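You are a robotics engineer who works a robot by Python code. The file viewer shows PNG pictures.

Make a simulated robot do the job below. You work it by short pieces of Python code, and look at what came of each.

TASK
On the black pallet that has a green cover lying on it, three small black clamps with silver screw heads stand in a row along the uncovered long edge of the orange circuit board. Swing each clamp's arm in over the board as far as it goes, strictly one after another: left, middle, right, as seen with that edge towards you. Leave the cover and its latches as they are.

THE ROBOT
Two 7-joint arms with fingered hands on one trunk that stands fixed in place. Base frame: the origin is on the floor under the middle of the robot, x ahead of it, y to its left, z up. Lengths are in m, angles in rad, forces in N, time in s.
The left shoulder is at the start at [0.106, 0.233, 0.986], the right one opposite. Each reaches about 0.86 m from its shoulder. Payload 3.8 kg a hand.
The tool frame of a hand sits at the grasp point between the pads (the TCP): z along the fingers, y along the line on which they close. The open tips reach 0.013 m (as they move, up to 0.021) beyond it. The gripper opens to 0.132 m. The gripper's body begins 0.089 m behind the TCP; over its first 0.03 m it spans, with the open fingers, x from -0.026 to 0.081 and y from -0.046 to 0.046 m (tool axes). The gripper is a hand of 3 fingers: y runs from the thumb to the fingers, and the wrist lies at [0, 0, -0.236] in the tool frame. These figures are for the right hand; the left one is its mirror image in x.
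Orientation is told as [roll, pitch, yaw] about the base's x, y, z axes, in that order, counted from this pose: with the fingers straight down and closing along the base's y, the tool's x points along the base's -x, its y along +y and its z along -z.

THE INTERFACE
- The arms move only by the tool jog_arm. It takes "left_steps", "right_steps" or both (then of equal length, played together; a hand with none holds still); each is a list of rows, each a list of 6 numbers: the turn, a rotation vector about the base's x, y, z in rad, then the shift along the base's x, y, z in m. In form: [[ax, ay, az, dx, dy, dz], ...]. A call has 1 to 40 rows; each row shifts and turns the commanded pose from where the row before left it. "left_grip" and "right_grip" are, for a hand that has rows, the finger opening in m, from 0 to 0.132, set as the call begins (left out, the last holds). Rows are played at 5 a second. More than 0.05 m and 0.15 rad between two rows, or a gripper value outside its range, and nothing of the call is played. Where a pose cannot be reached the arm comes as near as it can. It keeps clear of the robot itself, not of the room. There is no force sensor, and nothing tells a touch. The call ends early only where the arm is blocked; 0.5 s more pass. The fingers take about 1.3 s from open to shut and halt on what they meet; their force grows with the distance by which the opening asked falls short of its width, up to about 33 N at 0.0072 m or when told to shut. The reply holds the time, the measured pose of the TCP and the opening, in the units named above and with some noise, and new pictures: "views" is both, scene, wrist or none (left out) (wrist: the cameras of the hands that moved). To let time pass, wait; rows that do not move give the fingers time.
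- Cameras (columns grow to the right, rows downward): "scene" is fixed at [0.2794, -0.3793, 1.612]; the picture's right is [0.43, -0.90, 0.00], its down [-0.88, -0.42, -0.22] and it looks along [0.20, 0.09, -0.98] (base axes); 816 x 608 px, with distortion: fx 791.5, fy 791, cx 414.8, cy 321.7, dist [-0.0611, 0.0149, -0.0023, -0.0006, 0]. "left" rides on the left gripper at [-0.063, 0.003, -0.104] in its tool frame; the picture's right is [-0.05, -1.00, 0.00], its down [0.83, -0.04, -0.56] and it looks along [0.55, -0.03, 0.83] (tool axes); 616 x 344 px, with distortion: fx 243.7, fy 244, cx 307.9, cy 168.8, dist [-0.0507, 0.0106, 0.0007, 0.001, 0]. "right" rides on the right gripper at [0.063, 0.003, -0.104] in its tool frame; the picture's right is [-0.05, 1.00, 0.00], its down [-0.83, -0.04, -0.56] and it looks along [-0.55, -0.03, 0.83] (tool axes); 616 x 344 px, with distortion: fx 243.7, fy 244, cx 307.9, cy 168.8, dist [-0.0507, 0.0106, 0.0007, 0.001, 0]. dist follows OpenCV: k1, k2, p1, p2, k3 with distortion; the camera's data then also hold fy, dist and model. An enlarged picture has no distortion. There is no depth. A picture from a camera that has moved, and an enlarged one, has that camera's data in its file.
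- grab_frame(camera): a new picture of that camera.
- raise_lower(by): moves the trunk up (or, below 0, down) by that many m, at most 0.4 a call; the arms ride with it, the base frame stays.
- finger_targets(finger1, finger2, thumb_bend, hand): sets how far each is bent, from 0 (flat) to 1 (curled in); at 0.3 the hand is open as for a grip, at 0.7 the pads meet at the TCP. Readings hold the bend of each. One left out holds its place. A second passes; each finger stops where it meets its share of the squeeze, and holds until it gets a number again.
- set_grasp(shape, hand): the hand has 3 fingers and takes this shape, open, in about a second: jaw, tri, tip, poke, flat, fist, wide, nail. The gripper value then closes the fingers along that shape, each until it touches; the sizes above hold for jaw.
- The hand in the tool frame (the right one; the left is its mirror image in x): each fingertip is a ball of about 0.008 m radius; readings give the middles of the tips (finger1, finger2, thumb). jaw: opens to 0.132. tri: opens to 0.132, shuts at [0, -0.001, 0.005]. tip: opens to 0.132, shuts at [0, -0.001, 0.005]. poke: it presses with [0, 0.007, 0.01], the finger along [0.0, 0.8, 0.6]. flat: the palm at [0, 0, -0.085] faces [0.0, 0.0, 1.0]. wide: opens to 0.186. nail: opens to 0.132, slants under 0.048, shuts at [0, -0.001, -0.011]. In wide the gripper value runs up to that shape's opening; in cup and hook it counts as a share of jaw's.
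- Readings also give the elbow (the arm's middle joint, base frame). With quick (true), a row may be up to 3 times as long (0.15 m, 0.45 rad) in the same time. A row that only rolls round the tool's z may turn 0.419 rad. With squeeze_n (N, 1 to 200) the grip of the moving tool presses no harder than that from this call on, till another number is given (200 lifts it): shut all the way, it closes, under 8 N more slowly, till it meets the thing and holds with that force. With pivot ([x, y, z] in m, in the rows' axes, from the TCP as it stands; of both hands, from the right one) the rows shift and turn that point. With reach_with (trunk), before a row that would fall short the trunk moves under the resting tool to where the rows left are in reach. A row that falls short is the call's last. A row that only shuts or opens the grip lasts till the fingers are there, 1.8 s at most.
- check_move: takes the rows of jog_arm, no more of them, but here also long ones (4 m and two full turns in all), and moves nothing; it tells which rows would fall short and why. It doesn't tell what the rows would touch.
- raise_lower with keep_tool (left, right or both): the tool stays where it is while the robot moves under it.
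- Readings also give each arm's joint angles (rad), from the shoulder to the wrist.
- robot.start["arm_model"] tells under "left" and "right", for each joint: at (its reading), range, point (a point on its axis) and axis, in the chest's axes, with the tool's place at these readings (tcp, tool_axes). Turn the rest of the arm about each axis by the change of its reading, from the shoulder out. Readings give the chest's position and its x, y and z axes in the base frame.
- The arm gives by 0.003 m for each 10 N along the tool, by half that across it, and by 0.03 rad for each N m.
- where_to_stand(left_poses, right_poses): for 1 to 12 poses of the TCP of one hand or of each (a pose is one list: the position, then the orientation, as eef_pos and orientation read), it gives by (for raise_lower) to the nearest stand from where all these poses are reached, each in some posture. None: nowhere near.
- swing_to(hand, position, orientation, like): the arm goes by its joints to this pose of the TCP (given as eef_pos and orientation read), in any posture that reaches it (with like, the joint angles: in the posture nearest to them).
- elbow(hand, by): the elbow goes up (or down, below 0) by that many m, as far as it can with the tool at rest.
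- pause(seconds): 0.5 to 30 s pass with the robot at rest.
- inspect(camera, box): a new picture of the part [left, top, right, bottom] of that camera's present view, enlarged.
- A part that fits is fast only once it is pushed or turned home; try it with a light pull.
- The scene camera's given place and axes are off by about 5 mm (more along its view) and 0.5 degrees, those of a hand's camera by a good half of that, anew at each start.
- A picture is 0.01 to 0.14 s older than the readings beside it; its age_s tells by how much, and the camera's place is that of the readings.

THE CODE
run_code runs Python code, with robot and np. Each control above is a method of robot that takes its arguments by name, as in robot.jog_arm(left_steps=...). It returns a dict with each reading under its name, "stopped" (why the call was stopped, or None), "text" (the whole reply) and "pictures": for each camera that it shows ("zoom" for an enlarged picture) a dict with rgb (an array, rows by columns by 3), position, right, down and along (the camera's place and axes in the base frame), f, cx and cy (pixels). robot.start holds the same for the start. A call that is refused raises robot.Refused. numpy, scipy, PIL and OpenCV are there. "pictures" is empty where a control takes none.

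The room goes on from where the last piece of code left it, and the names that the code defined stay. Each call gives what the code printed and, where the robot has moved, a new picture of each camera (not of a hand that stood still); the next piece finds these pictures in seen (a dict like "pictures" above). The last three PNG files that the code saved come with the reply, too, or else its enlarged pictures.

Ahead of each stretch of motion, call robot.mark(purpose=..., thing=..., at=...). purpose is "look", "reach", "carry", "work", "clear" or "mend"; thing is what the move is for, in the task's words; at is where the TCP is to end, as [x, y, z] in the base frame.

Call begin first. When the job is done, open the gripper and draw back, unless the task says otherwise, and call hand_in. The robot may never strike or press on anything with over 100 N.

Request:
begin()

```text
The code runs in /workdir/runs/start0.
time: 0.0
left_eef_pos: [0.4627, -0.0379, 0.9017]
left_orientation: [0.0, 0.0, 0.001]
left_width: 0.1318
left_shape: jaw
left_bend: [0.3, 0.3, 0.3]
left_fingertips: [[-0.0121, 0.0743, 0.005], [0.012, 0.0742, 0.006], [0.0013, -0.0759, 0.0037]]
left_joint angles: [2.314, 0.642, -1.115, 1.607, -1.353, 1.82, -0.044]
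left_elbow: [0.4224, 0.2456, 1.0585]
right_eef_pos: [0.3441, -0.4989, 0.9212]
right_orientation: [0.001, -0.002, -0.001]
right_width: 0.132
right_shape: jaw
right_bend: [0.3, 0.3, 0.3]
right_fingertips: [[0.0116, 0.0738, 0.0055], [-0.0122, 0.0741, 0.0048], [0.0005, -0.0754, 0.0034]]
right_joint angles: [-0.394, 1.627, 1.471, 1.861, -1.297, 2.011, 1.915]
right_elbow: [0.0837, -0.5642, 1.025]
trunk travel left (down, up): [-0.275, 0.207]
chest position: [0.0587, -0.0009, 0.978]
chest axes: [[0.8296, 0.0, -0.5584], [0.0, 1.0, 0.0], [0.5584, 0.0, 0.8296]]
at 0 s; pictures: scene, right, left
```

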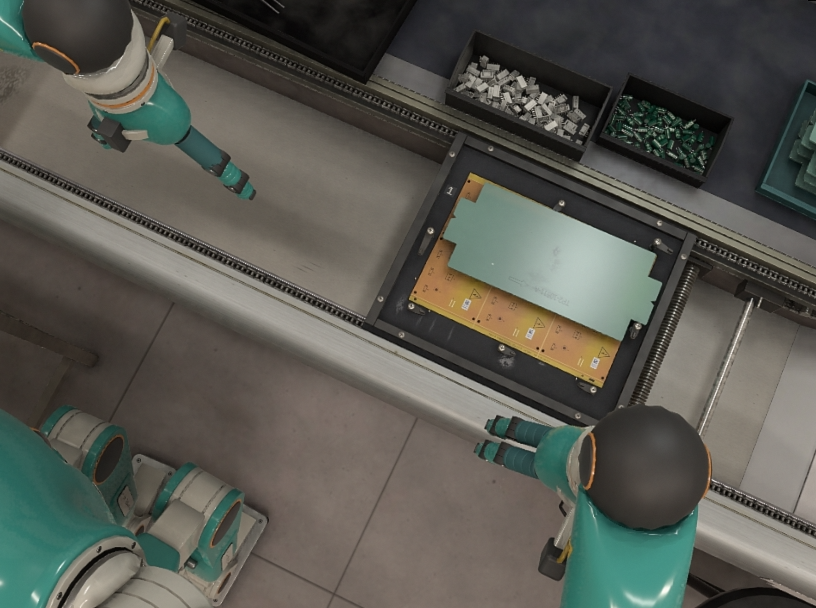

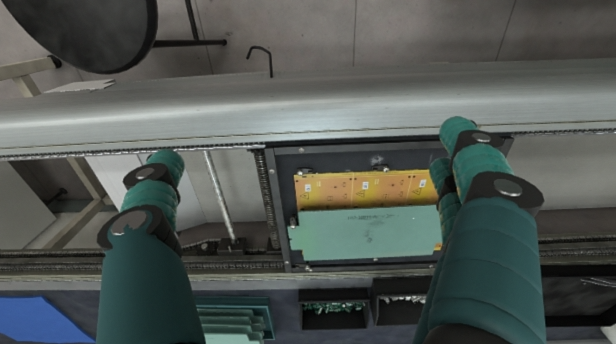

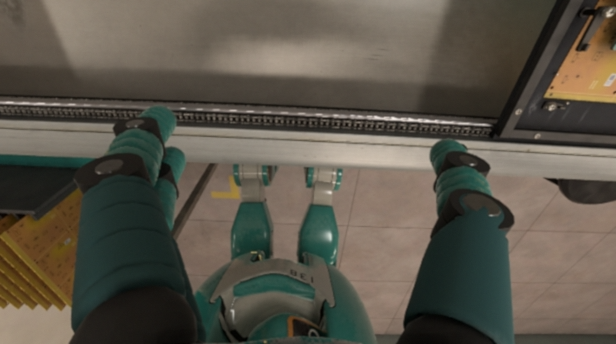

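```python
import cv2, json
from PIL import Image
print(robot.start.keys())
for k,v in robot.start['pictures'].items():
    print(k, {a:b for a,b in v.items() if a!='rgb'})
Z={}
r=robot.inspect(camera='scene', box=[350,120,710,430]); Z['all']=r['pictures']['zoom']
print({a:b for a,b in Z['all'].items() if a!='rgb'}, Z['all']['rgb'].shape)
r=robot.inspect(camera='scene', box=[380,260,510,370]); Z['a']=r['pictures']['zoom']
r=robot.inspect(camera='scene', box=[490,320,630,420]); Z['b']=r['pictures']['zoom']
```

```text
dict_keys(['stopped', 'text', 'time', 'left_eef_pos', 'left_orientation', 'left_width', 'left_shape', 'left_bend', 'left_fingertips', 'left_joint angles', 'left_elbow', 'right_eef_pos', 'right_orientation', 'right_width', 'right_shape', 'right_bend', 'right_fingertips', 'right_joint angles', 'right_elbow', 'trunk travel left (down, up)', 'chest position', 'chest axes', 'pictures', 'arm_model'])
scene {'position': array([ 0.2794, -0.3793,  1.612 ]), 'right': array([ 0.4263, -0.9046,  0.    ]), 'down': array([-0.8828, -0.4161, -0.2179]), 'along': array([ 0.1971,  0.0929, -0.976 ]), 'f': 791.5, 'cx': 414.8, 'cy': 321.7, 'fy': 791.0, 'dist': array([-0.0611,  0.0149, -0.0023, -0.0006,  0.    ]), 'model': 'radial', 'age_s': 0.035}
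right {'position': array([ 0.2807, -0.4958,  1.0264]), 'right': array([0.0527, 0.9986, 0.001 ]), 'down': array([ 0.8301, -0.0444,  0.5558]), 'along': array([ 0.555 , -0.0285, -0.8313]), 'f': 243.7, 'cx': 307.9, 'cy': 168.8, 'fy': 244.0, 'dist': array([-0.0507,  0.0106,  0.0007,  0.001 ,  0.    ]), 'model': 'radial', 'age_s': 0.038}
left {'position': array([ 0.5262, -0.0341,  1.0062]), 'right': array([ 0.0546, -0.9985,  0.0011]), 'down': array([-0.8307, -0.0448,  0.555 ]), 'along': array([-0.5541, -0.0312, -0.8319]), 'f': 243.7, 'cx': 307.9, 'cy': 168.8, 'fy': 244.0, 'dist': array([-0.0507,  0.0106,  0.0007,  0.001 ,  0.    ]), 'model': 'radial', 'age_s': 0.039}
{'position': array([ 0.2794, -0.3793,  1.612 ]), 'right': array([ 0.4263, -0.9046,  0.    ]), 'down': array([-0.8828, -0.4161, -0.2179]), 'along': array([ 0.1971,  0.0929, -0.976 ]), 'f': 1528.4, 'cx': 182.3, 'cy': 393.4, 'age_s': 0.035} (606, 816, 3)
at 0 s; pictures: 002_zoom.png, 003_zoom.png, 004_zoom.png
```

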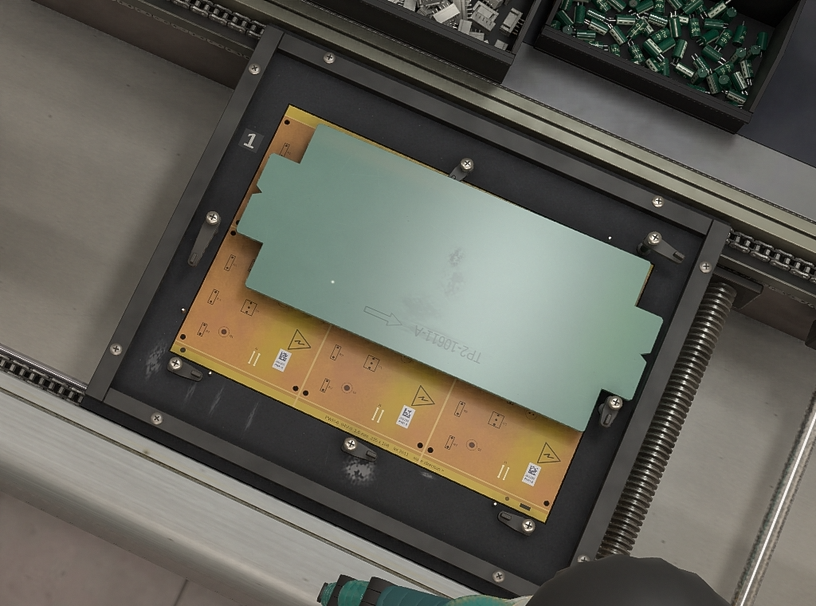

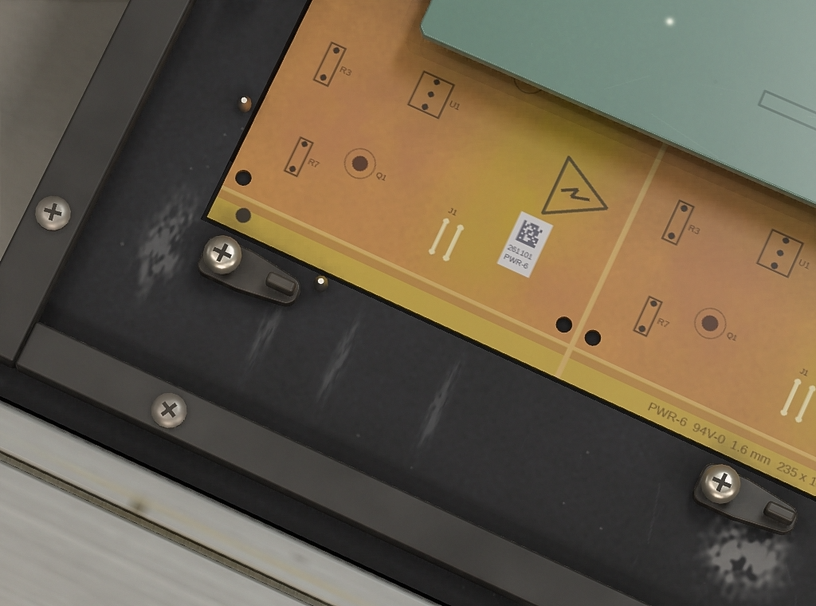

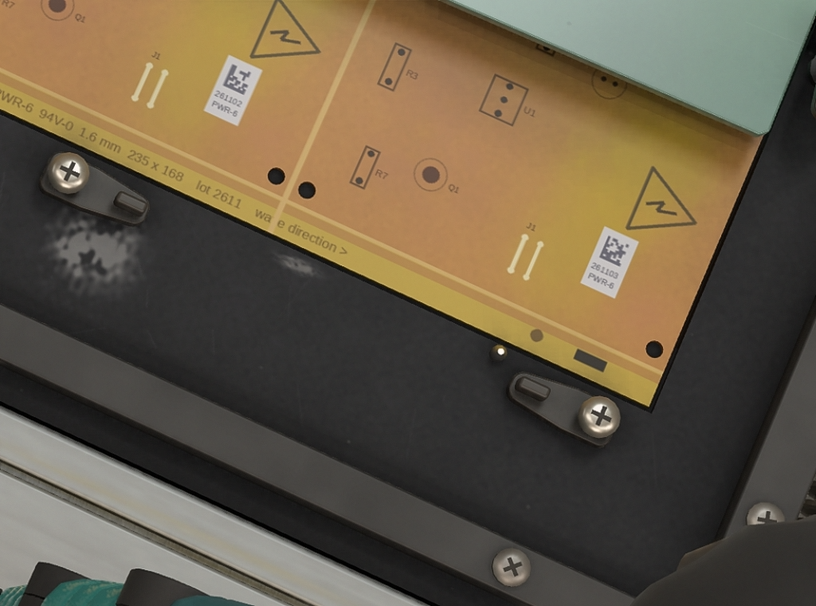

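```python
for n,(u,v) in dict(L=(417,307),M=(507,350),R=(587,387)).items():
    r=robot.inspect(camera='scene', box=[u-32,v-24,u+32,v+24]); Z[n]=r['pictures']['zoom']
    print(n,{a:b for a,b in Z[n].items() if a in('f','cx','cy')}, Z[n]['rgb'].shape)
```

```text
L {'f': 9975.7, 'cx': 380.1, 'cy': 487.9} (606, 816, 3)
M {'f': 9939.9, 'cx': -751.8, 'cy': -54.4} (606, 816, 3)
R {'f': 9886.7, 'cx': -1752.8, 'cy': -518.3} (606, 816, 3)
at 0 s; pictures: 005_zoom.png, 006_zoom.png, 007_zoom.png
```

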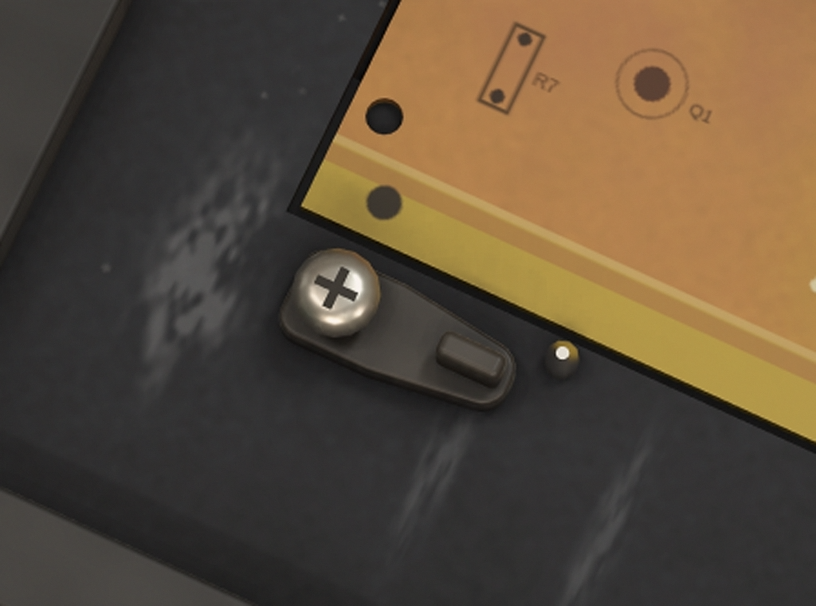

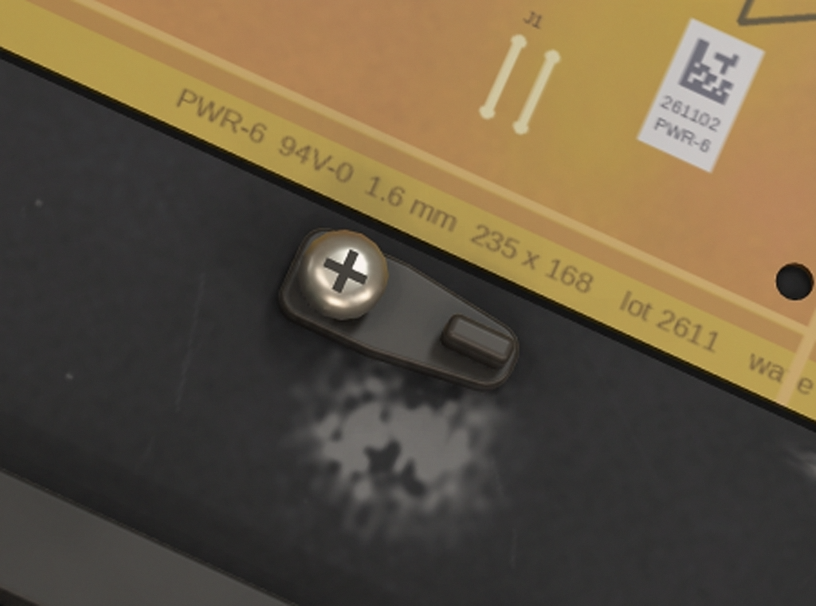

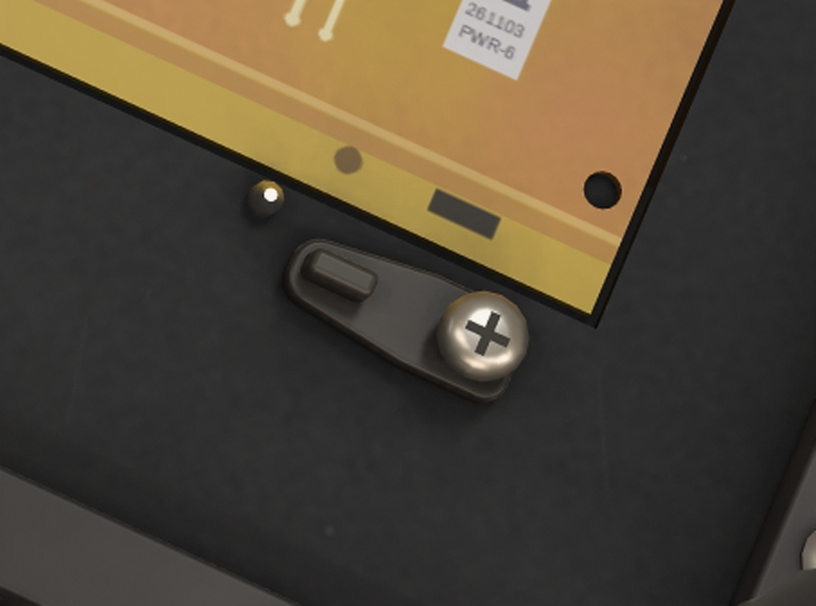

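```python
r=robot.inspect(camera='right', box=[270,135,450,235]); Z['rw']=r['pictures']['zoom']
r=robot.inspect(camera='right', box=[285,150,405,205]); Z['rw2']=r['pictures']['zoom']
r=robot.inspect(camera='left', box=[500,0,616,150]); Z['lw']=r['pictures']['zoom']
for n in ['rw','rw2','lw']: print(n,{a:b for a,b in Z[n].items() if a!='rgb'}, Z[n]['rgb'].shape)
```

```text
rw {'position': array([ 0.2807, -0.4958,  1.0264]), 'right': array([0.0527, 0.9986, 0.001 ]), 'down': array([ 0.8301, -0.0444,  0.5558]), 'along': array([ 0.555 , -0.0285, -0.8313]), 'f': 821.7, 'cx': 128.4, 'cy': 117.7, 'age_s': 0.038} (346, 616, 3)
rw2 {'position': array([ 0.2807, -0.4958,  1.0264]), 'right': array([0.0527, 0.9986, 0.001 ]), 'down': array([ 0.8301, -0.0444,  0.5558]), 'along': array([ 0.555 , -0.0285, -0.8313]), 'f': 1243.2, 'cx': 117.1, 'cy': 128.6, 'age_s': 0.038} (346, 616, 3)
lw {'position': array([ 0.5262, -0.0341,  1.0062]), 'right': array([ 0.0546, -0.9985,  0.0011]), 'down': array([-0.8307, -0.0448,  0.555 ]), 'along': array([-0.5541, -0.0312, -0.8319]), 'f': 527.2, 'cx': -106.9, 'cy': 388.4, 'age_s': 0.039} (346, 616, 3)
at 0 s; pictures: 008_zoom.png, 009_zoom.png, 010_zoom.png
```

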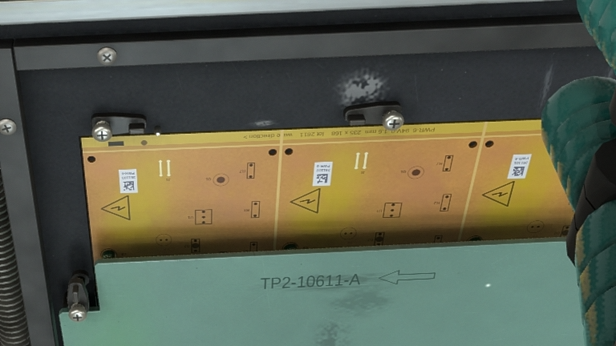

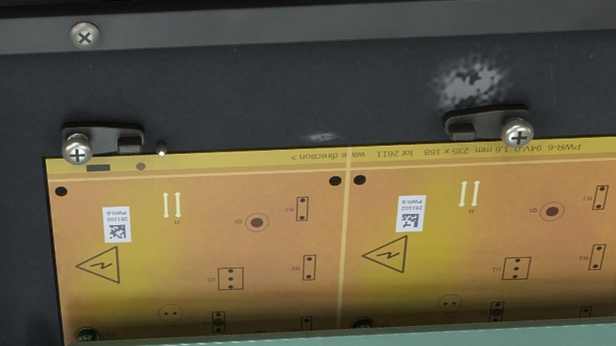

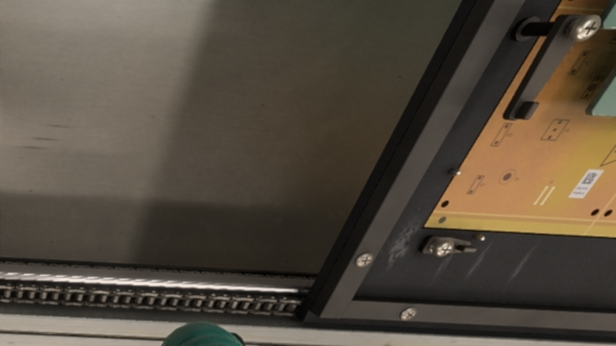

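```python
def ray(p,u,v):
    if 'dist' in p:
        K=np.array([[p['f'],0,p['cx']],[0,p['fy'],p['cy']],[0,0,1]])
        x,y=cv2.undistortPoints(np.array([[[u,v]]],float),K,np.array(p['dist']))[0,0]
    else:
        x=(u-p['cx'])/p['f']; y=(v-p['cy'])/p['f']
    d=np.array(p['along'])+x*np.array(p['right'])+y*np.array(p['down'])
    return np.array(p['position']), d/np.linalg.norm(d)
def tri(*obs):
    A=np.zeros((3,3));b=np.zeros(3);rs=[ray(*o) for o in obs]
    for o,d in rs:
        M=np.eye(3)-np.outer(d,d);A+=M;b+=M@o
    X=np.linalg.solve(A,b)
    return X,[np.linalg.norm(np.cross(X-o,d)) for o,d in rs]
def onz(p,u,v,z):
    o,d=ray(p,u,v); return o+d*(z-o[2])/d[2]
def proj(p,X):
    X=np.array(X)-p['position']; x,y,z=X@p['right'],X@p['down'],X@p['along']
    if 'dist' in p:
        K=np.array([[p['f'],0,p['cx']],[0,p['fy'],p['cy']],[0,0,1]])
        return cv2.projectPoints(np.array([[x,y,z]]),np.zeros(3),np.zeros(3),K,np.array(p['dist']))[0][0,0]
    return np.array([p['cx']+p['f']*x/z,p['cy']+p['f']*y/z])
np.set_printoptions(precision=4,suppress=True)
for n,obs in dict(sL=[(Z['L'],336,288),(Z['lw'],445,247)],pinL=[(Z['L'],562,353),(Z['lw'],483,238)],cL=[(Z['L'],301,207),(Z['lw'],425,227)],
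   sM=[(Z['M'],345,271),(Z['rw2'],517,135)],sR=[(Z['R'],487,333),(Z['rw2'],77,154)],pinR=[(Z['R'],270,194),(Z['rw2'],162,152)],cR=[(Z['R'],594,316),(Z['rw2'],46,158)],
   hole=[(Z['R'],602,190),(Z['rw2'],61,191)],fr=[(Z['b'],512,567),(Z['rw2'],85,36)]).items():
    print(n,*tri(*obs))
for z in [0.76,0.77,0.78,0.79,0.80]:
    a=onz(Z['L'],301,207,z);b=onz(Z['R'],594,316,z);print(z,a,b,np.linalg.norm(a-b))
r=robot.inspect(camera='left', box=[530,90,590,124]); Z['lw2']=r['pictures']['zoom']
r=robot.inspect(camera='right', box=[290,162,326,186]); Z['rw3']=r['pictures']['zoom']
r=robot.inspect(camera='right', box=[362,160,398,184]); Z['rw4']=r['pictures']['zoom']
```

```text
sL [ 0.462  -0.288   0.7732] [np.float64(0.0012256149749713238), np.float64(0.0012256149749713672)]
pinL [ 0.4659 -0.3077  0.7686] [np.float64(0.0014323008853956108), np.float64(0.001432300885395777)]
cL [ 0.4687 -0.2812  0.7657] [np.float64(0.0015014251635634718), np.float64(0.0015014251635636112)]
sM [ 0.4682 -0.3986  0.7551] [np.float64(0.0018347517806008885), np.float64(0.0018347517806009232)]
sR [ 0.4677 -0.5114  0.7556] [np.float64(0.0048139823329352675), np.float64(0.004813982332935292)]
pinR [ 0.4728 -0.4896  0.7488] [np.float64(0.0041147317493776415), np.float64(0.004114731749377759)]
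cR [ 0.4748 -0.5206  0.747 ] [np.float64(0.004780352993922914), np.float64(0.00478035299392288)]
hole [ 0.4852 -0.5171  0.7482] [np.float64(0.005011117912485734), np.float64(0.0050111179124858974)]
fr [ 0.4355 -0.5077  0.7493] [np.float64(0.004383309249393061), np.float64(0.004383309249393104)]
0.76 [ 0.4714 -0.2811  0.76  ] [ 0.4711 -0.5138  0.76  ] 0.2326696176219954
0.77 [ 0.4692 -0.2822  0.77  ] [ 0.4689 -0.5122  0.77  ] 0.2299387535653991
0.78 [ 0.4669 -0.2834  0.78  ] [ 0.4666 -0.5106  0.78  ] 0.22720788950880297
0.79 [ 0.4647 -0.2846  0.79  ] [ 0.4644 -0.509   0.79  ] 0.22447702545220674
0.8 [ 0.4624 -0.2857  0.8   ] [ 0.4621 -0.5075  0.8   ] 0.22174616139561057
at 0 s; pictures: 011_zoom.png, 012_zoom.png, 013_zoom.png
```

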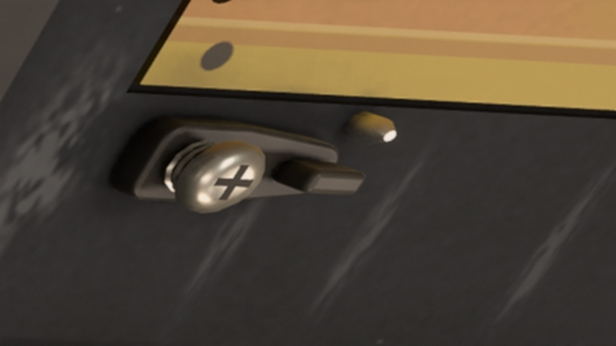

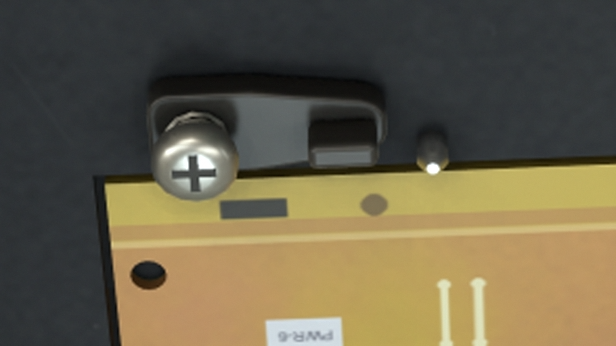

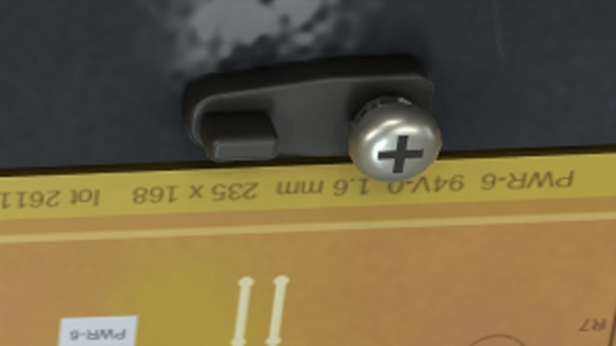

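```python
print(json.dumps(robot.start['arm_model']['right'],default=lambda o:np.array(o).tolist()))
r=robot.inspect(camera='scene', box=[530,185,594,233]); Z['far']=r['pictures']['zoom']
r=robot.inspect(camera='scene', box=[150,100,290,220]); Z['lf']=r['pictures']['zoom']
r=robot.inspect(camera='scene', box=[460,390,600,490]); Z['rf']=r['pictures']['zoom']
camt=dict(position=np.array([0.063,0.003,-0.104]),right=np.array([-0.0527,0.9986,0.0]),down=np.array([-0.8301,-0.0444,-0.5558]),along=np.array([-0.555,-0.0285,0.8313]),f=243.7,fy=244,cx=307.9,cy=168.8,dist=[-0.0507,0.0106,0.0007,0.001,0])
for uv in [(133,227),(149,172)]:
    o,d=ray(camt,*uv); print(o+d*(0.011-o[0])/d[0])
print(proj(camt,[0,-0.075,0.004]),proj(camt,[0.012,0.074,0.005]))
```

```text
{"at": [-0.39375, 1.62612, 1.47166, 1.86122, -1.29765, 2.00992, 1.91428], "range": [[-1.15192, 2.96706], [-0.40143, 2.56563], [-2.56563, 2.56563], [0.03491, 2.51327], [-2.86234, 2.86234], [-2.00713, 2.00713], [-3.00197, 3.00197]], "point": [[0.02, -0.1739, 0.0], [0.0122, -0.2425, 0.0015], [0.0032, -0.3385, 0.0086], [-0.0041, -0.5619, 0.0513], [0.0418, -0.5608, 0.1398], [0.1367, -0.499, 0.3075], [0.1675, -0.499, 0.2618]], "axis": [[0.0, -0.9553, 0.2955], [-0.9235, 0.1134, 0.3665], [-0.0929, -0.993, 0.073], [-0.8821, 0.1161, 0.4565], [0.469, 0.3053, 0.8287], [-0.2795, 0.9414, -0.1886], [0.5589, -0.0002, -0.8293]], "slides": [false, false, false, false, false, false, false], "tcp": [0.2688, -0.4991, 0.1115], "tool_axes": [[-0.8293, -0.0005, -0.5589], [-0.0003, 1.0, -0.0005], [0.5589, -0.0002, -0.8293]]}
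[ 0.011  -0.0532 -0.0538]
[ 0.011  -0.0651 -0.0233]
[167.3597 160.8027] [458.5333 125.0458]
at 0 s; pictures: 014_zoom.png, 015_zoom.png, 016_zoom.png
```

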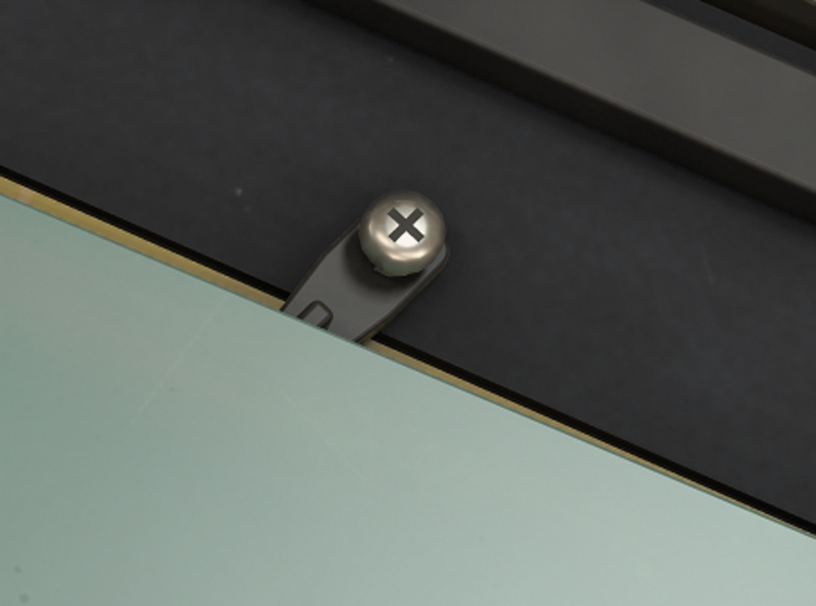

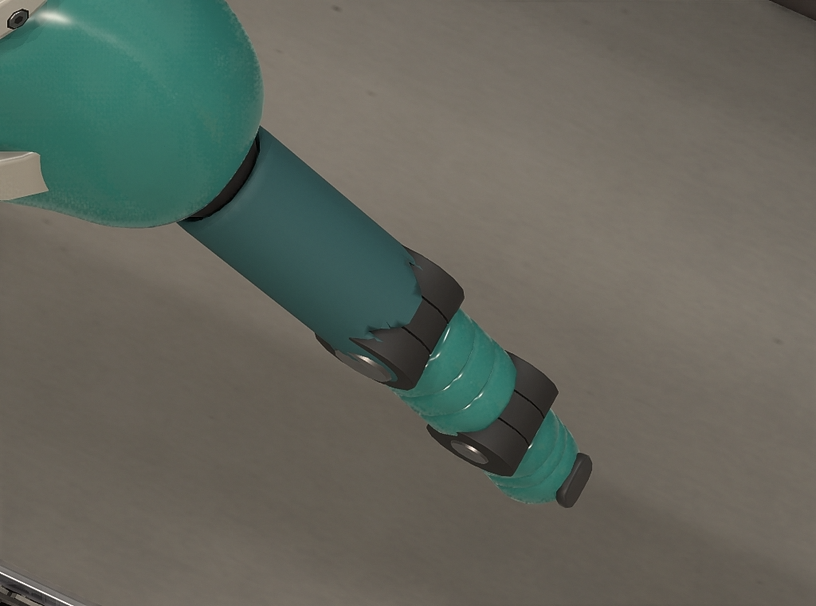

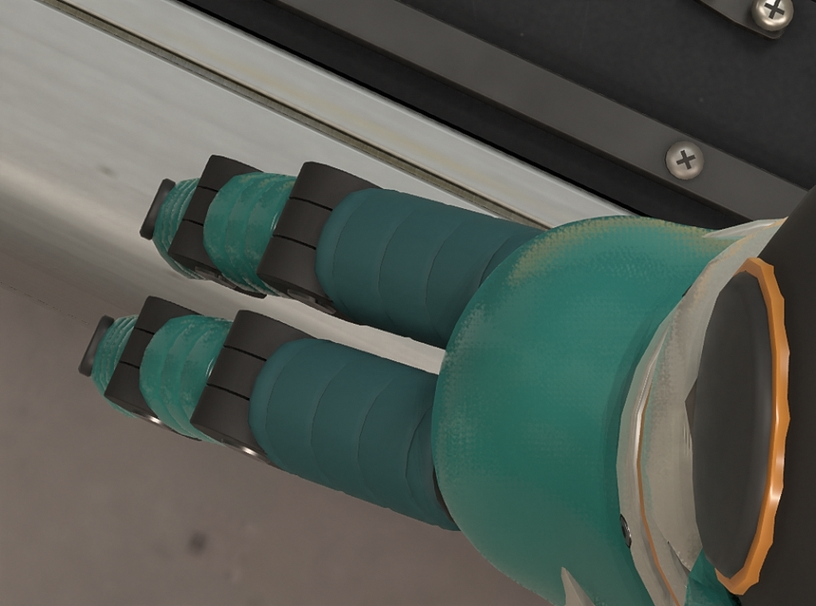

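```python
r=robot.inspect(camera='right', box=[110,130,220,240]); Z['th']=r['pictures']['zoom']
r=robot.inspect(camera='right', box=[410,100,540,210]); Z['fi']=r['pictures']['zoom']
print([k for k in r.keys()])
R0=[]
for i in range(12):
    r=robot.grab_frame(camera='right'); R0.append({k:v for k,v in r.items() if k!='pictures'})
print(R0[0]['text'])
for n in ['th','fi']: print(n,{a:b for a,b in Z[n].items() if a!='rgb'}, Z[n]['rgb'].shape)
```

```text
['stopped', 'text', '3.03 times; it has an f, cx and cy of its own', 'pictures']
taken
th {'position': array([ 0.2807, -0.4958,  1.0264]), 'right': array([0.0527, 0.9986, 0.001 ]), 'down': array([ 0.8301, -0.0444,  0.5558]), 'along': array([ 0.555 , -0.0285, -0.8313]), 'f': 742.6, 'cx': 755.7, 'cy': 122.4, 'age_s': 0.038} (346, 616, 3)
fi {'position': array([ 0.2807, -0.4958,  1.0264]), 'right': array([0.0527, 0.9986, 0.001 ]), 'down': array([ 0.8301, -0.0444,  0.5558]), 'along': array([ 0.555 , -0.0285, -0.8313]), 'f': 738.1, 'cx': -213.9, 'cy': 217.3, 'age_s': 0.038} (346, 616, 3)
at 0 s; pictures: 017_zoom.png, 018_zoom.png
```

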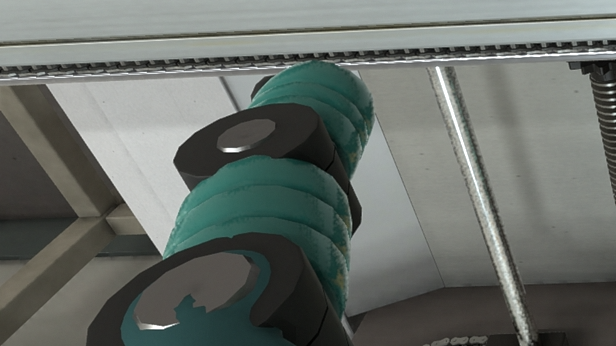

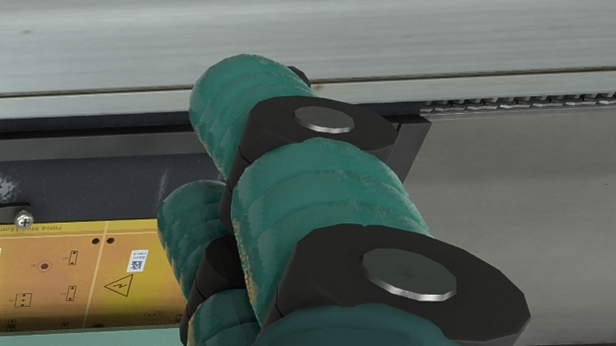

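```python
from scipy.spatial.transform import Rotation as Rot
R00=np.diag([-1.,1,-1])
def toolR(o): return Rot.from_euler('xyz',o).as_matrix()@R00
def sphere_outline(p,C,r,n=90):
    o=np.array(p['position']);d=C-o;D=np.linalg.norm(d);d=d/D
    a=np.cross(d,[0.3,0.2,1]);a/=np.linalg.norm(a);b=np.cross(d,a)
    cc=C-d*r*r/D;rr=r*np.sqrt(1-r*r/D/D)
    return np.array([proj(p,cc+rr*(np.cos(t)*a+np.sin(t)*b)) for t in np.linspace(0,2*np.pi,n)])
def draw(p,curves,name,s=2,gamma=1.0):
    im=(255*(p['rgb']/255.)**gamma).astype(np.uint8)
    im=cv2.resize(im,None,fx=s,fy=s,interpolation=cv2.INTER_CUBIC)
    for c in curves:
        c=(np.array(c)+0.5)*s-0.5
        if len(c)==1: cv2.circle(im,tuple(int(round(x)) for x in c[0]),2,(255,0,0),-1)
        else: cv2.polylines(im,[np.round(c*16).astype(np.int32)],False,(255,0,0),1,cv2.LINE_AA,4)
    Image.fromarray(im).save(name)
S=robot.start
P0=np.array(S['right_eef_pos']);Rt0=toolR(S['right_orientation'])
tips0=np.array([[0.012,0.0741,0.005],[-0.012,0.0741,0.005],[0,-0.0754,0.0036]])
for n in ['th','fi']:
    draw(Z[n],[sphere_outline(Z[n],P0+Rt0@t,0.008) for t in tips0],n+'.png')
draw(Z['rf'],[sphere_outline(Z['rf'],P0+Rt0@t,0.008) for t in tips0],'rf.png',1)
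```

```text
at 0 s; pictures: th.png, fi.png, rf.png
```

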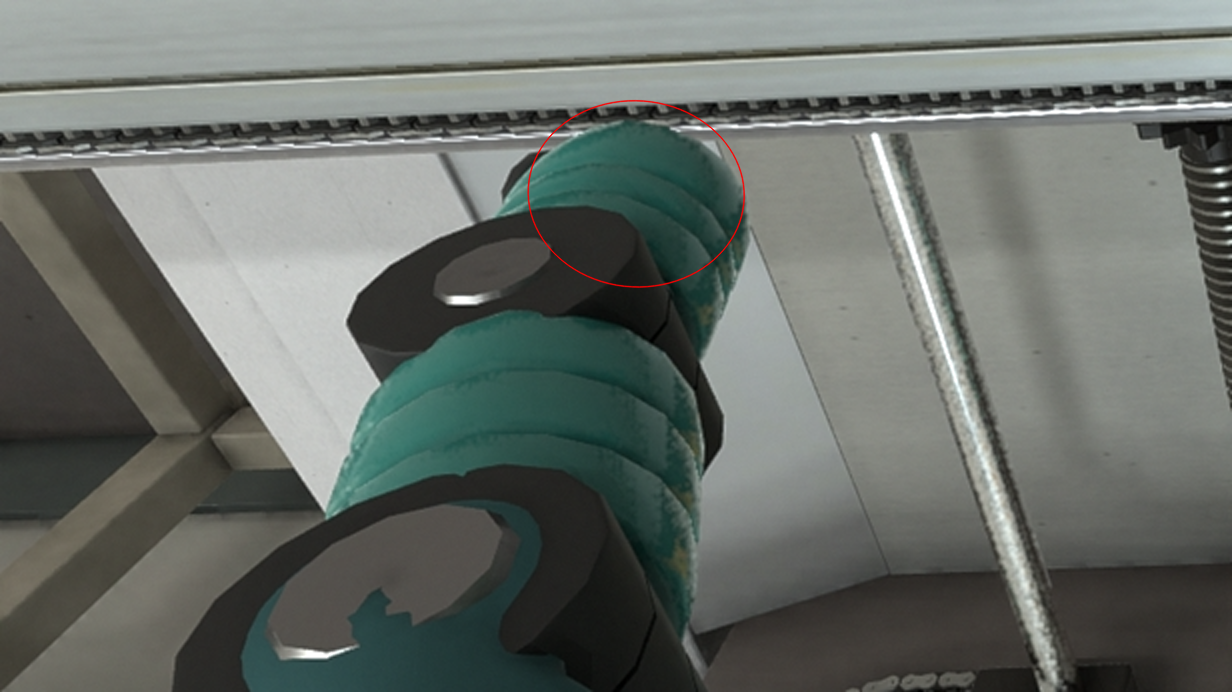

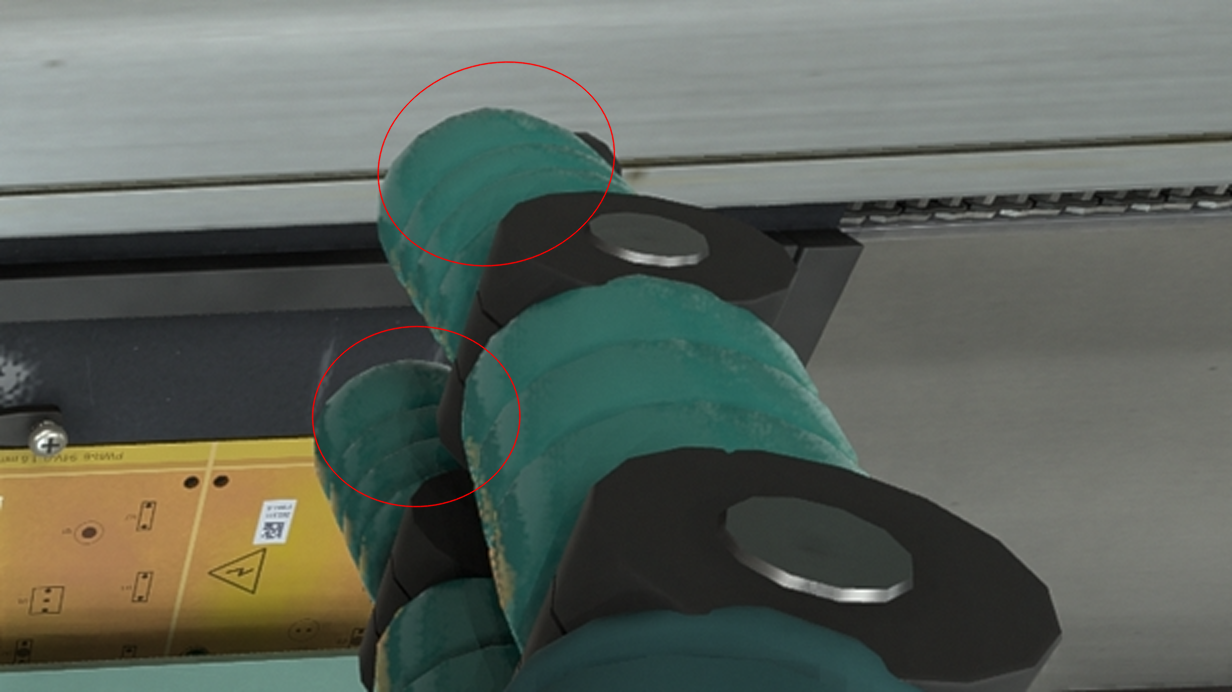

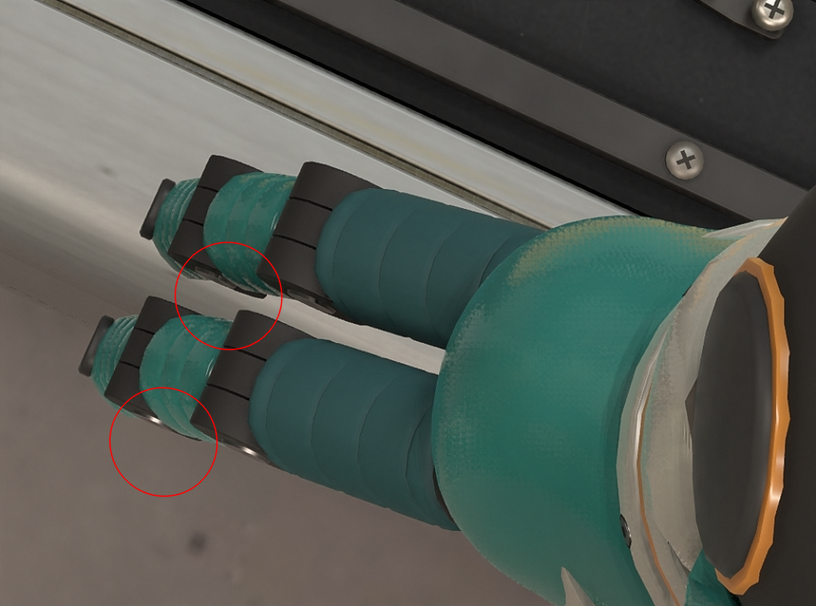

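```python
r=robot.inspect(camera='right', box=[280,140,460,280]); Z['v0']=r['pictures']['zoom']
robot.mark(purpose='reach', thing='left clamp', at=[0.455,-0.30,0.81])
r=robot.set_grasp(shape='poke', hand='right'); print(r['text'])
r1=r
```

```text
time: 1.6
left_eef_pos: [0.4627, -0.0379, 0.9017]
left_orientation: [0.0, 0.0, 0.001]
left_width: 0.1318
left_shape: jaw
left_bend: [0.3, 0.3, 0.3]
left_fingertips: [[-0.0121, 0.0743, 0.005], [0.012, 0.0742, 0.006], [0.0013, -0.0759, 0.0037]]
left_joint angles: [2.314, 0.642, -1.115, 1.607, -1.353, 1.82, -0.044]
left_elbow: [0.4224, 0.2456, 1.0585]
right_eef_pos: [0.3441, -0.4989, 0.9212]
right_orientation: [0.001, -0.002, -0.001]
right_width: 0.0
right_shape: poke
right_bend: [0.72, 0.72, 1.0]
right_fingertips: [[0.0124, 0.0159, -0.0168], [-0.0122, 0.0169, -0.0176], [0.0006, 0.0274, -0.0123]]
right_joint angles: [-0.394, 1.627, 1.471, 1.861, -1.297, 2.011, 1.915]
right_elbow: [0.0837, -0.5642, 1.025]
trunk travel left (down, up): [-0.275, 0.207]
chest position: [0.0587, -0.0009, 0.978]
chest axes: [[0.8296, 0.0, -0.5584], [0.0, 1.0, 0.0], [0.5584, 0.0, 0.8296]]
at 2 s; pictures: scene, right, 031_zoom.png
```

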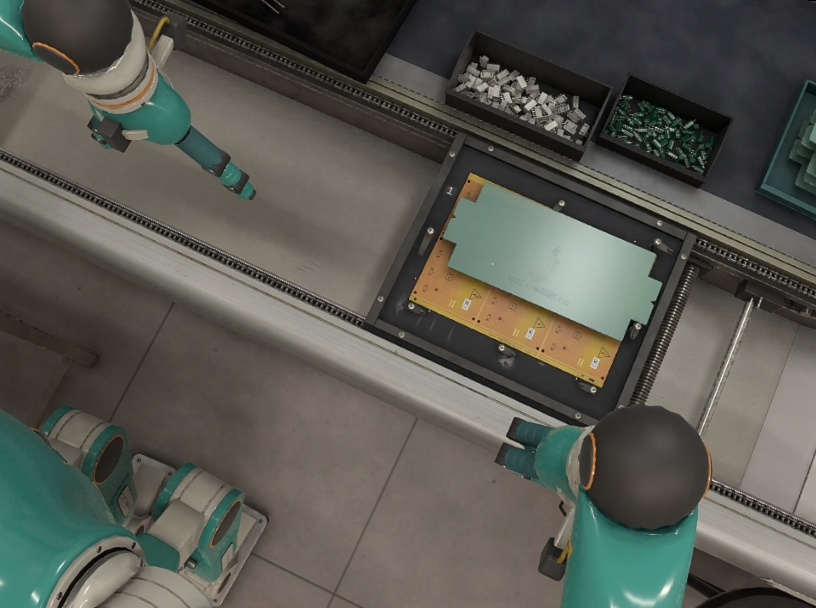

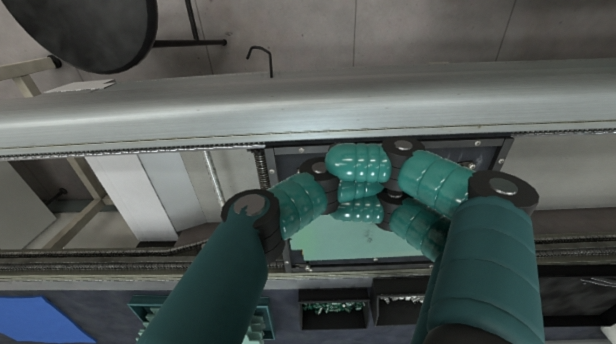

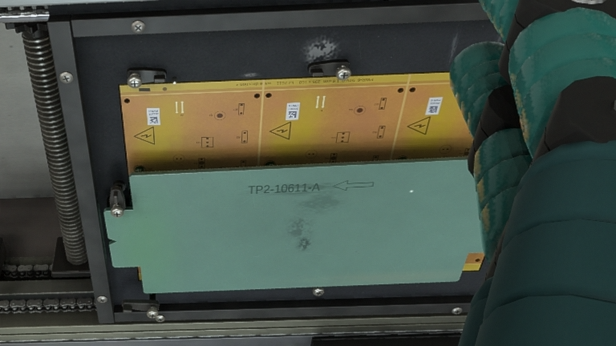

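```python
r=robot.inspect(camera='right', box=[210,110,550,280]); Z['pk']=r['pictures']['zoom']
tips=np.array(r1['right_fingertips'])
draw(Z['pk'],[sphere_outline(Z['pk'],P0+Rt0@t,0.008) for t in tips]+[[proj(Z['pk'],P0+Rt0@np.array([0,0.007,0.01]))]],'pk.png')
for uv,x in [((249,205),0.011),((320,167),0.010),((502,187),0.023),((403,147),0.022)]:
    o,d=ray(camt,*uv); print(o+d*(x-o[0])/d[0])
```

```text
[ 0.011  -0.0187 -0.0455]
[ 0.01    0.0051 -0.0237]
[ 0.023   0.0505 -0.0563]
[ 0.022   0.0331 -0.0319]
at 2 s; pictures: pk.png
```

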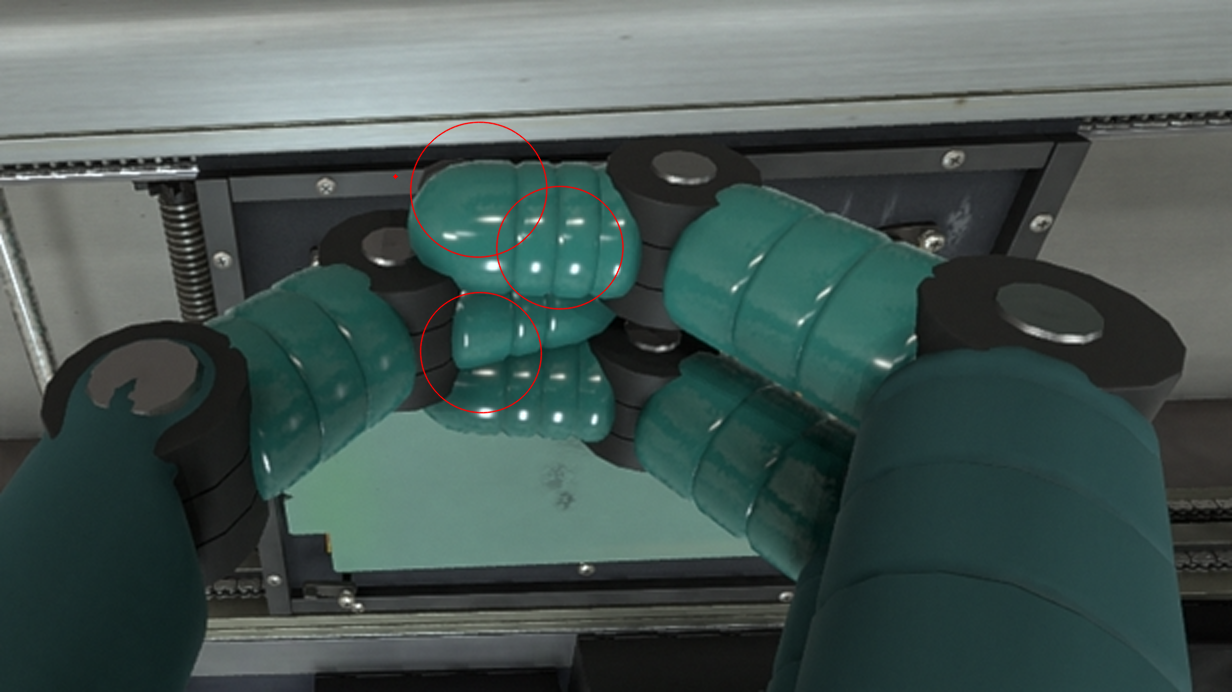

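```python
robot.mark(purpose='reach', thing='left clamp', at=[0.455,-0.26,0.81])
r=robot.finger_targets(thumb_bend=0.5, hand='right'); r2=r
def show(r):
    for k in ['time','stopped','right_eef_pos','right_orientation','right_bend','right_fingertips','right_joint angles','right_elbow','chest position']: print(k,r.get(k))
show(r)
r=robot.inspect(camera='right', box=[150,110,450,280]); Z['pk2']=r['pictures']['zoom']
tips=np.array(r2['right_fingertips'])
draw(Z['pk2'],[sphere_outline(Z['pk2'],P0+Rt0@t,0.008) for t in tips],'pk.png')
```

```text
time 2.9
stopped None
right_eef_pos [0.3441, -0.4989, 0.9212]
right_orientation [0.001, -0.002, -0.001]
right_bend [0.76, 0.76, 0.96]
right_fingertips [[0.0125, 0.0126, -0.0223], [-0.0122, 0.0128, -0.0234], [0.0003, 0.0226, -0.0229]]
right_joint angles [-0.394, 1.627, 1.471, 1.861, -1.297, 2.011, 1.915]
right_elbow [0.0837, -0.5642, 1.025]
chest position [0.0587, -0.0009, 0.978]
at 3 s; pictures: scene, pk.png
```

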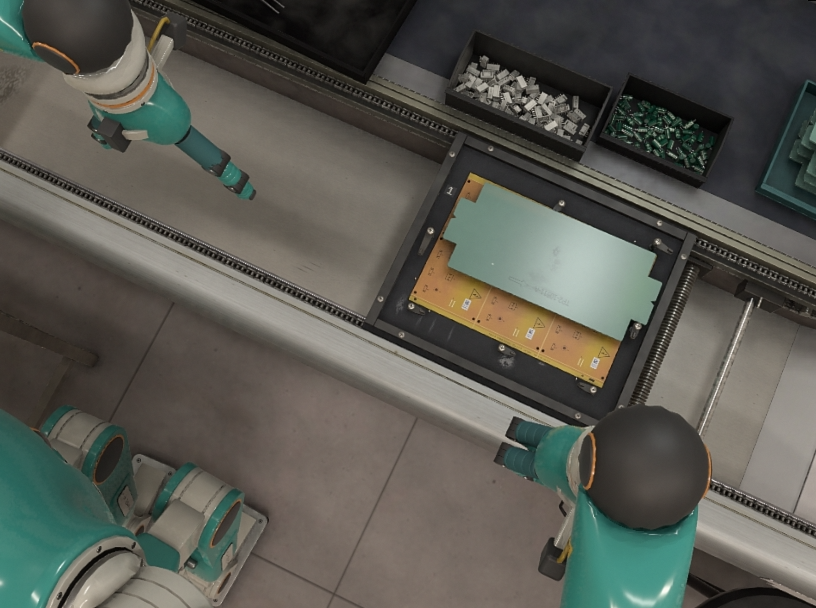

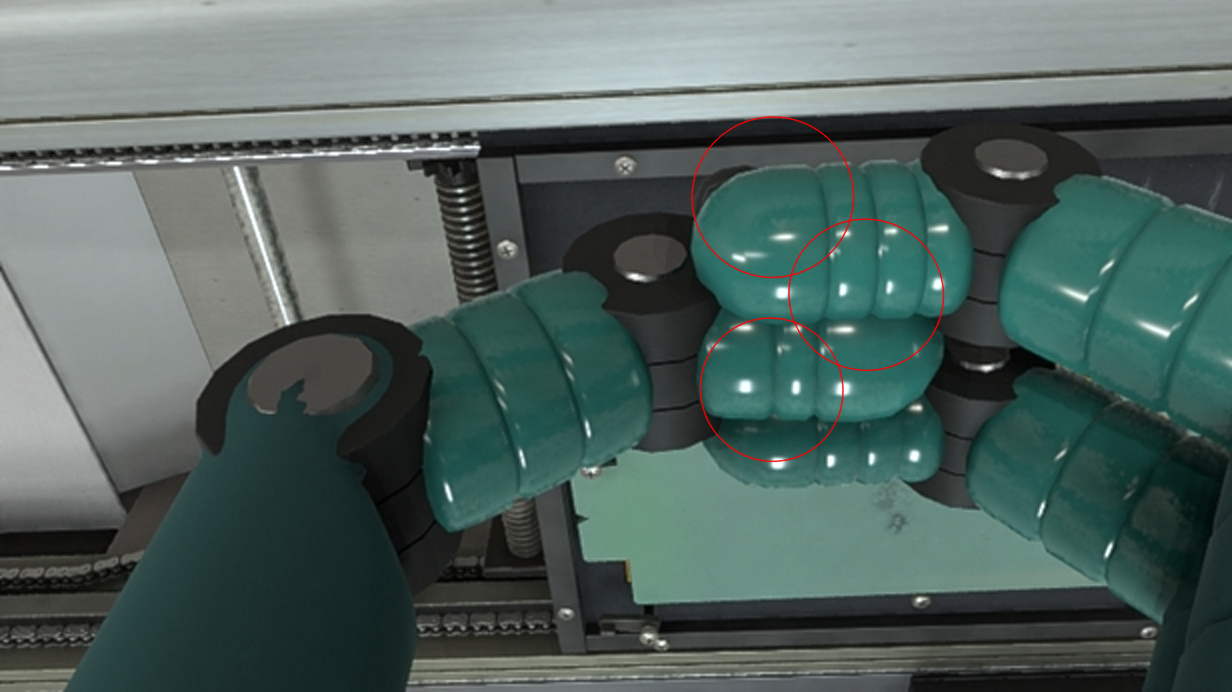

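```python
robot.mark(purpose='mend', thing='thumb caught between the fingers', at=[0.344,-0.499,0.921])
r=robot.set_grasp(shape='jaw', hand='right'); r3=r; show(r); print(r['right_width'])
```

```text
time 3.8
stopped None
right_eef_pos [0.3441, -0.4989, 0.9212]
right_orientation [0.001, -0.002, -0.001]
right_bend [0.33, 0.33, 0.31]
right_fingertips [[0.0131, 0.0691, 0.0062], [-0.0124, 0.07, 0.0061], [-0.0004, -0.0722, 0.0058]]
right_joint angles [-0.394, 1.627, 1.471, 1.861, -1.297, 2.011, 1.915]
right_elbow [0.0837, -0.5642, 1.025]
chest position [0.0587, -0.0009, 0.978]
0.1282
at 4 s; pictures: scene, right
```

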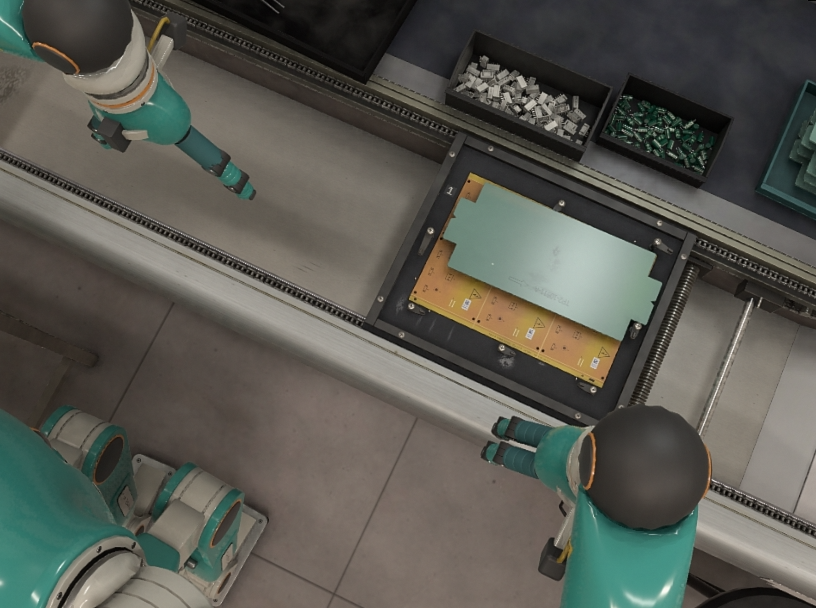

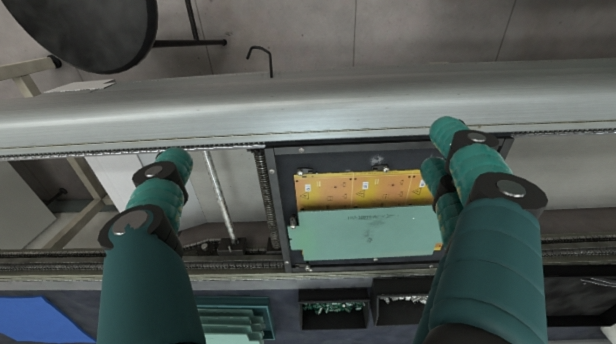

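```python
from scipy.spatial.transform import Slerp
TH=np.array([0,-0.0745,0.0045])
cmd=dict(P=np.array(r3['right_eef_pos']),R=toolR([0,0,0]))
def Rh(tilt=20,yaw=0): return (Rot.from_euler('z',yaw,degrees=True)*Rot.from_euler('x',tilt,degrees=True)).as_matrix()@R00
def rows_from(poses,start=None):
    P,R=(cmd['P'],cmd['R']) if start is None else start
    rows=[]
    for th,Rn in poses:
        Pn=np.array(th)-Rn@TH
        rows.append([float(x) for x in np.r_[Rot.from_matrix(Rn@R.T).as_rotvec(),Pn-P]]);P,R=Pn,Rn
    return rows,P,R
def thumb_cmd(): return cmd['P']+cmd['R']@TH
def line(a,Ra,b,Rb,n,ease=True):
    sl=Slerp([0,1],Rot.from_matrix([Ra,Rb]));out=[]
    for i in range(1,n+1):
        t=i/n; s=t*t*(3-2*t) if ease else t
        out.append((np.array(a)+(np.array(b)-np.array(a))*s,sl(s).as_matrix()))
    return out
LOG=[]
def go(poses,purpose,thing,**kw):
    rows,P,R=rows_from(poses)
    robot.mark(purpose=purpose,thing=thing,at=[float(x) for x in P])
    r=robot.jog_arm(right_steps=rows,**kw)
    cmd['P'],cmd['R']=P,R
    LOG.append(r);show(r)
    Pm=np.array(r['right_eef_pos']);Rm=toolR(r['right_orientation'])
    print('cmd',P,'err',Pm-P,'rot err',Rot.from_matrix(Rm@R.T).as_rotvec())
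    print('thumb meas',Pm+Rm@np.array(r['right_fingertips'][2]),'thumb cmd',thumb_cmd())
    return r
way=line(thumb_cmd(),cmd['R'],[0.425,-0.385,0.85],Rh(),9)+line([0.425,-0.385,0.85],Rh(),[0.457,-0.302,0.765],Rh(),5)+line([0.457,-0.302,0.765],Rh(),[0.48,-0.50,0.765],Rh(20,-35),8)
rows,_,_=rows_from(way)
print(robot.check_move(right_steps=rows)['text'])
```

```text
every row is in reach
right fingertips at the last pose, as now bent (base frame): [[0.549, -0.382, 0.813], [0.568, -0.395, 0.813], [0.482, -0.498, 0.765]]
at 4 s; pictures: scene
```

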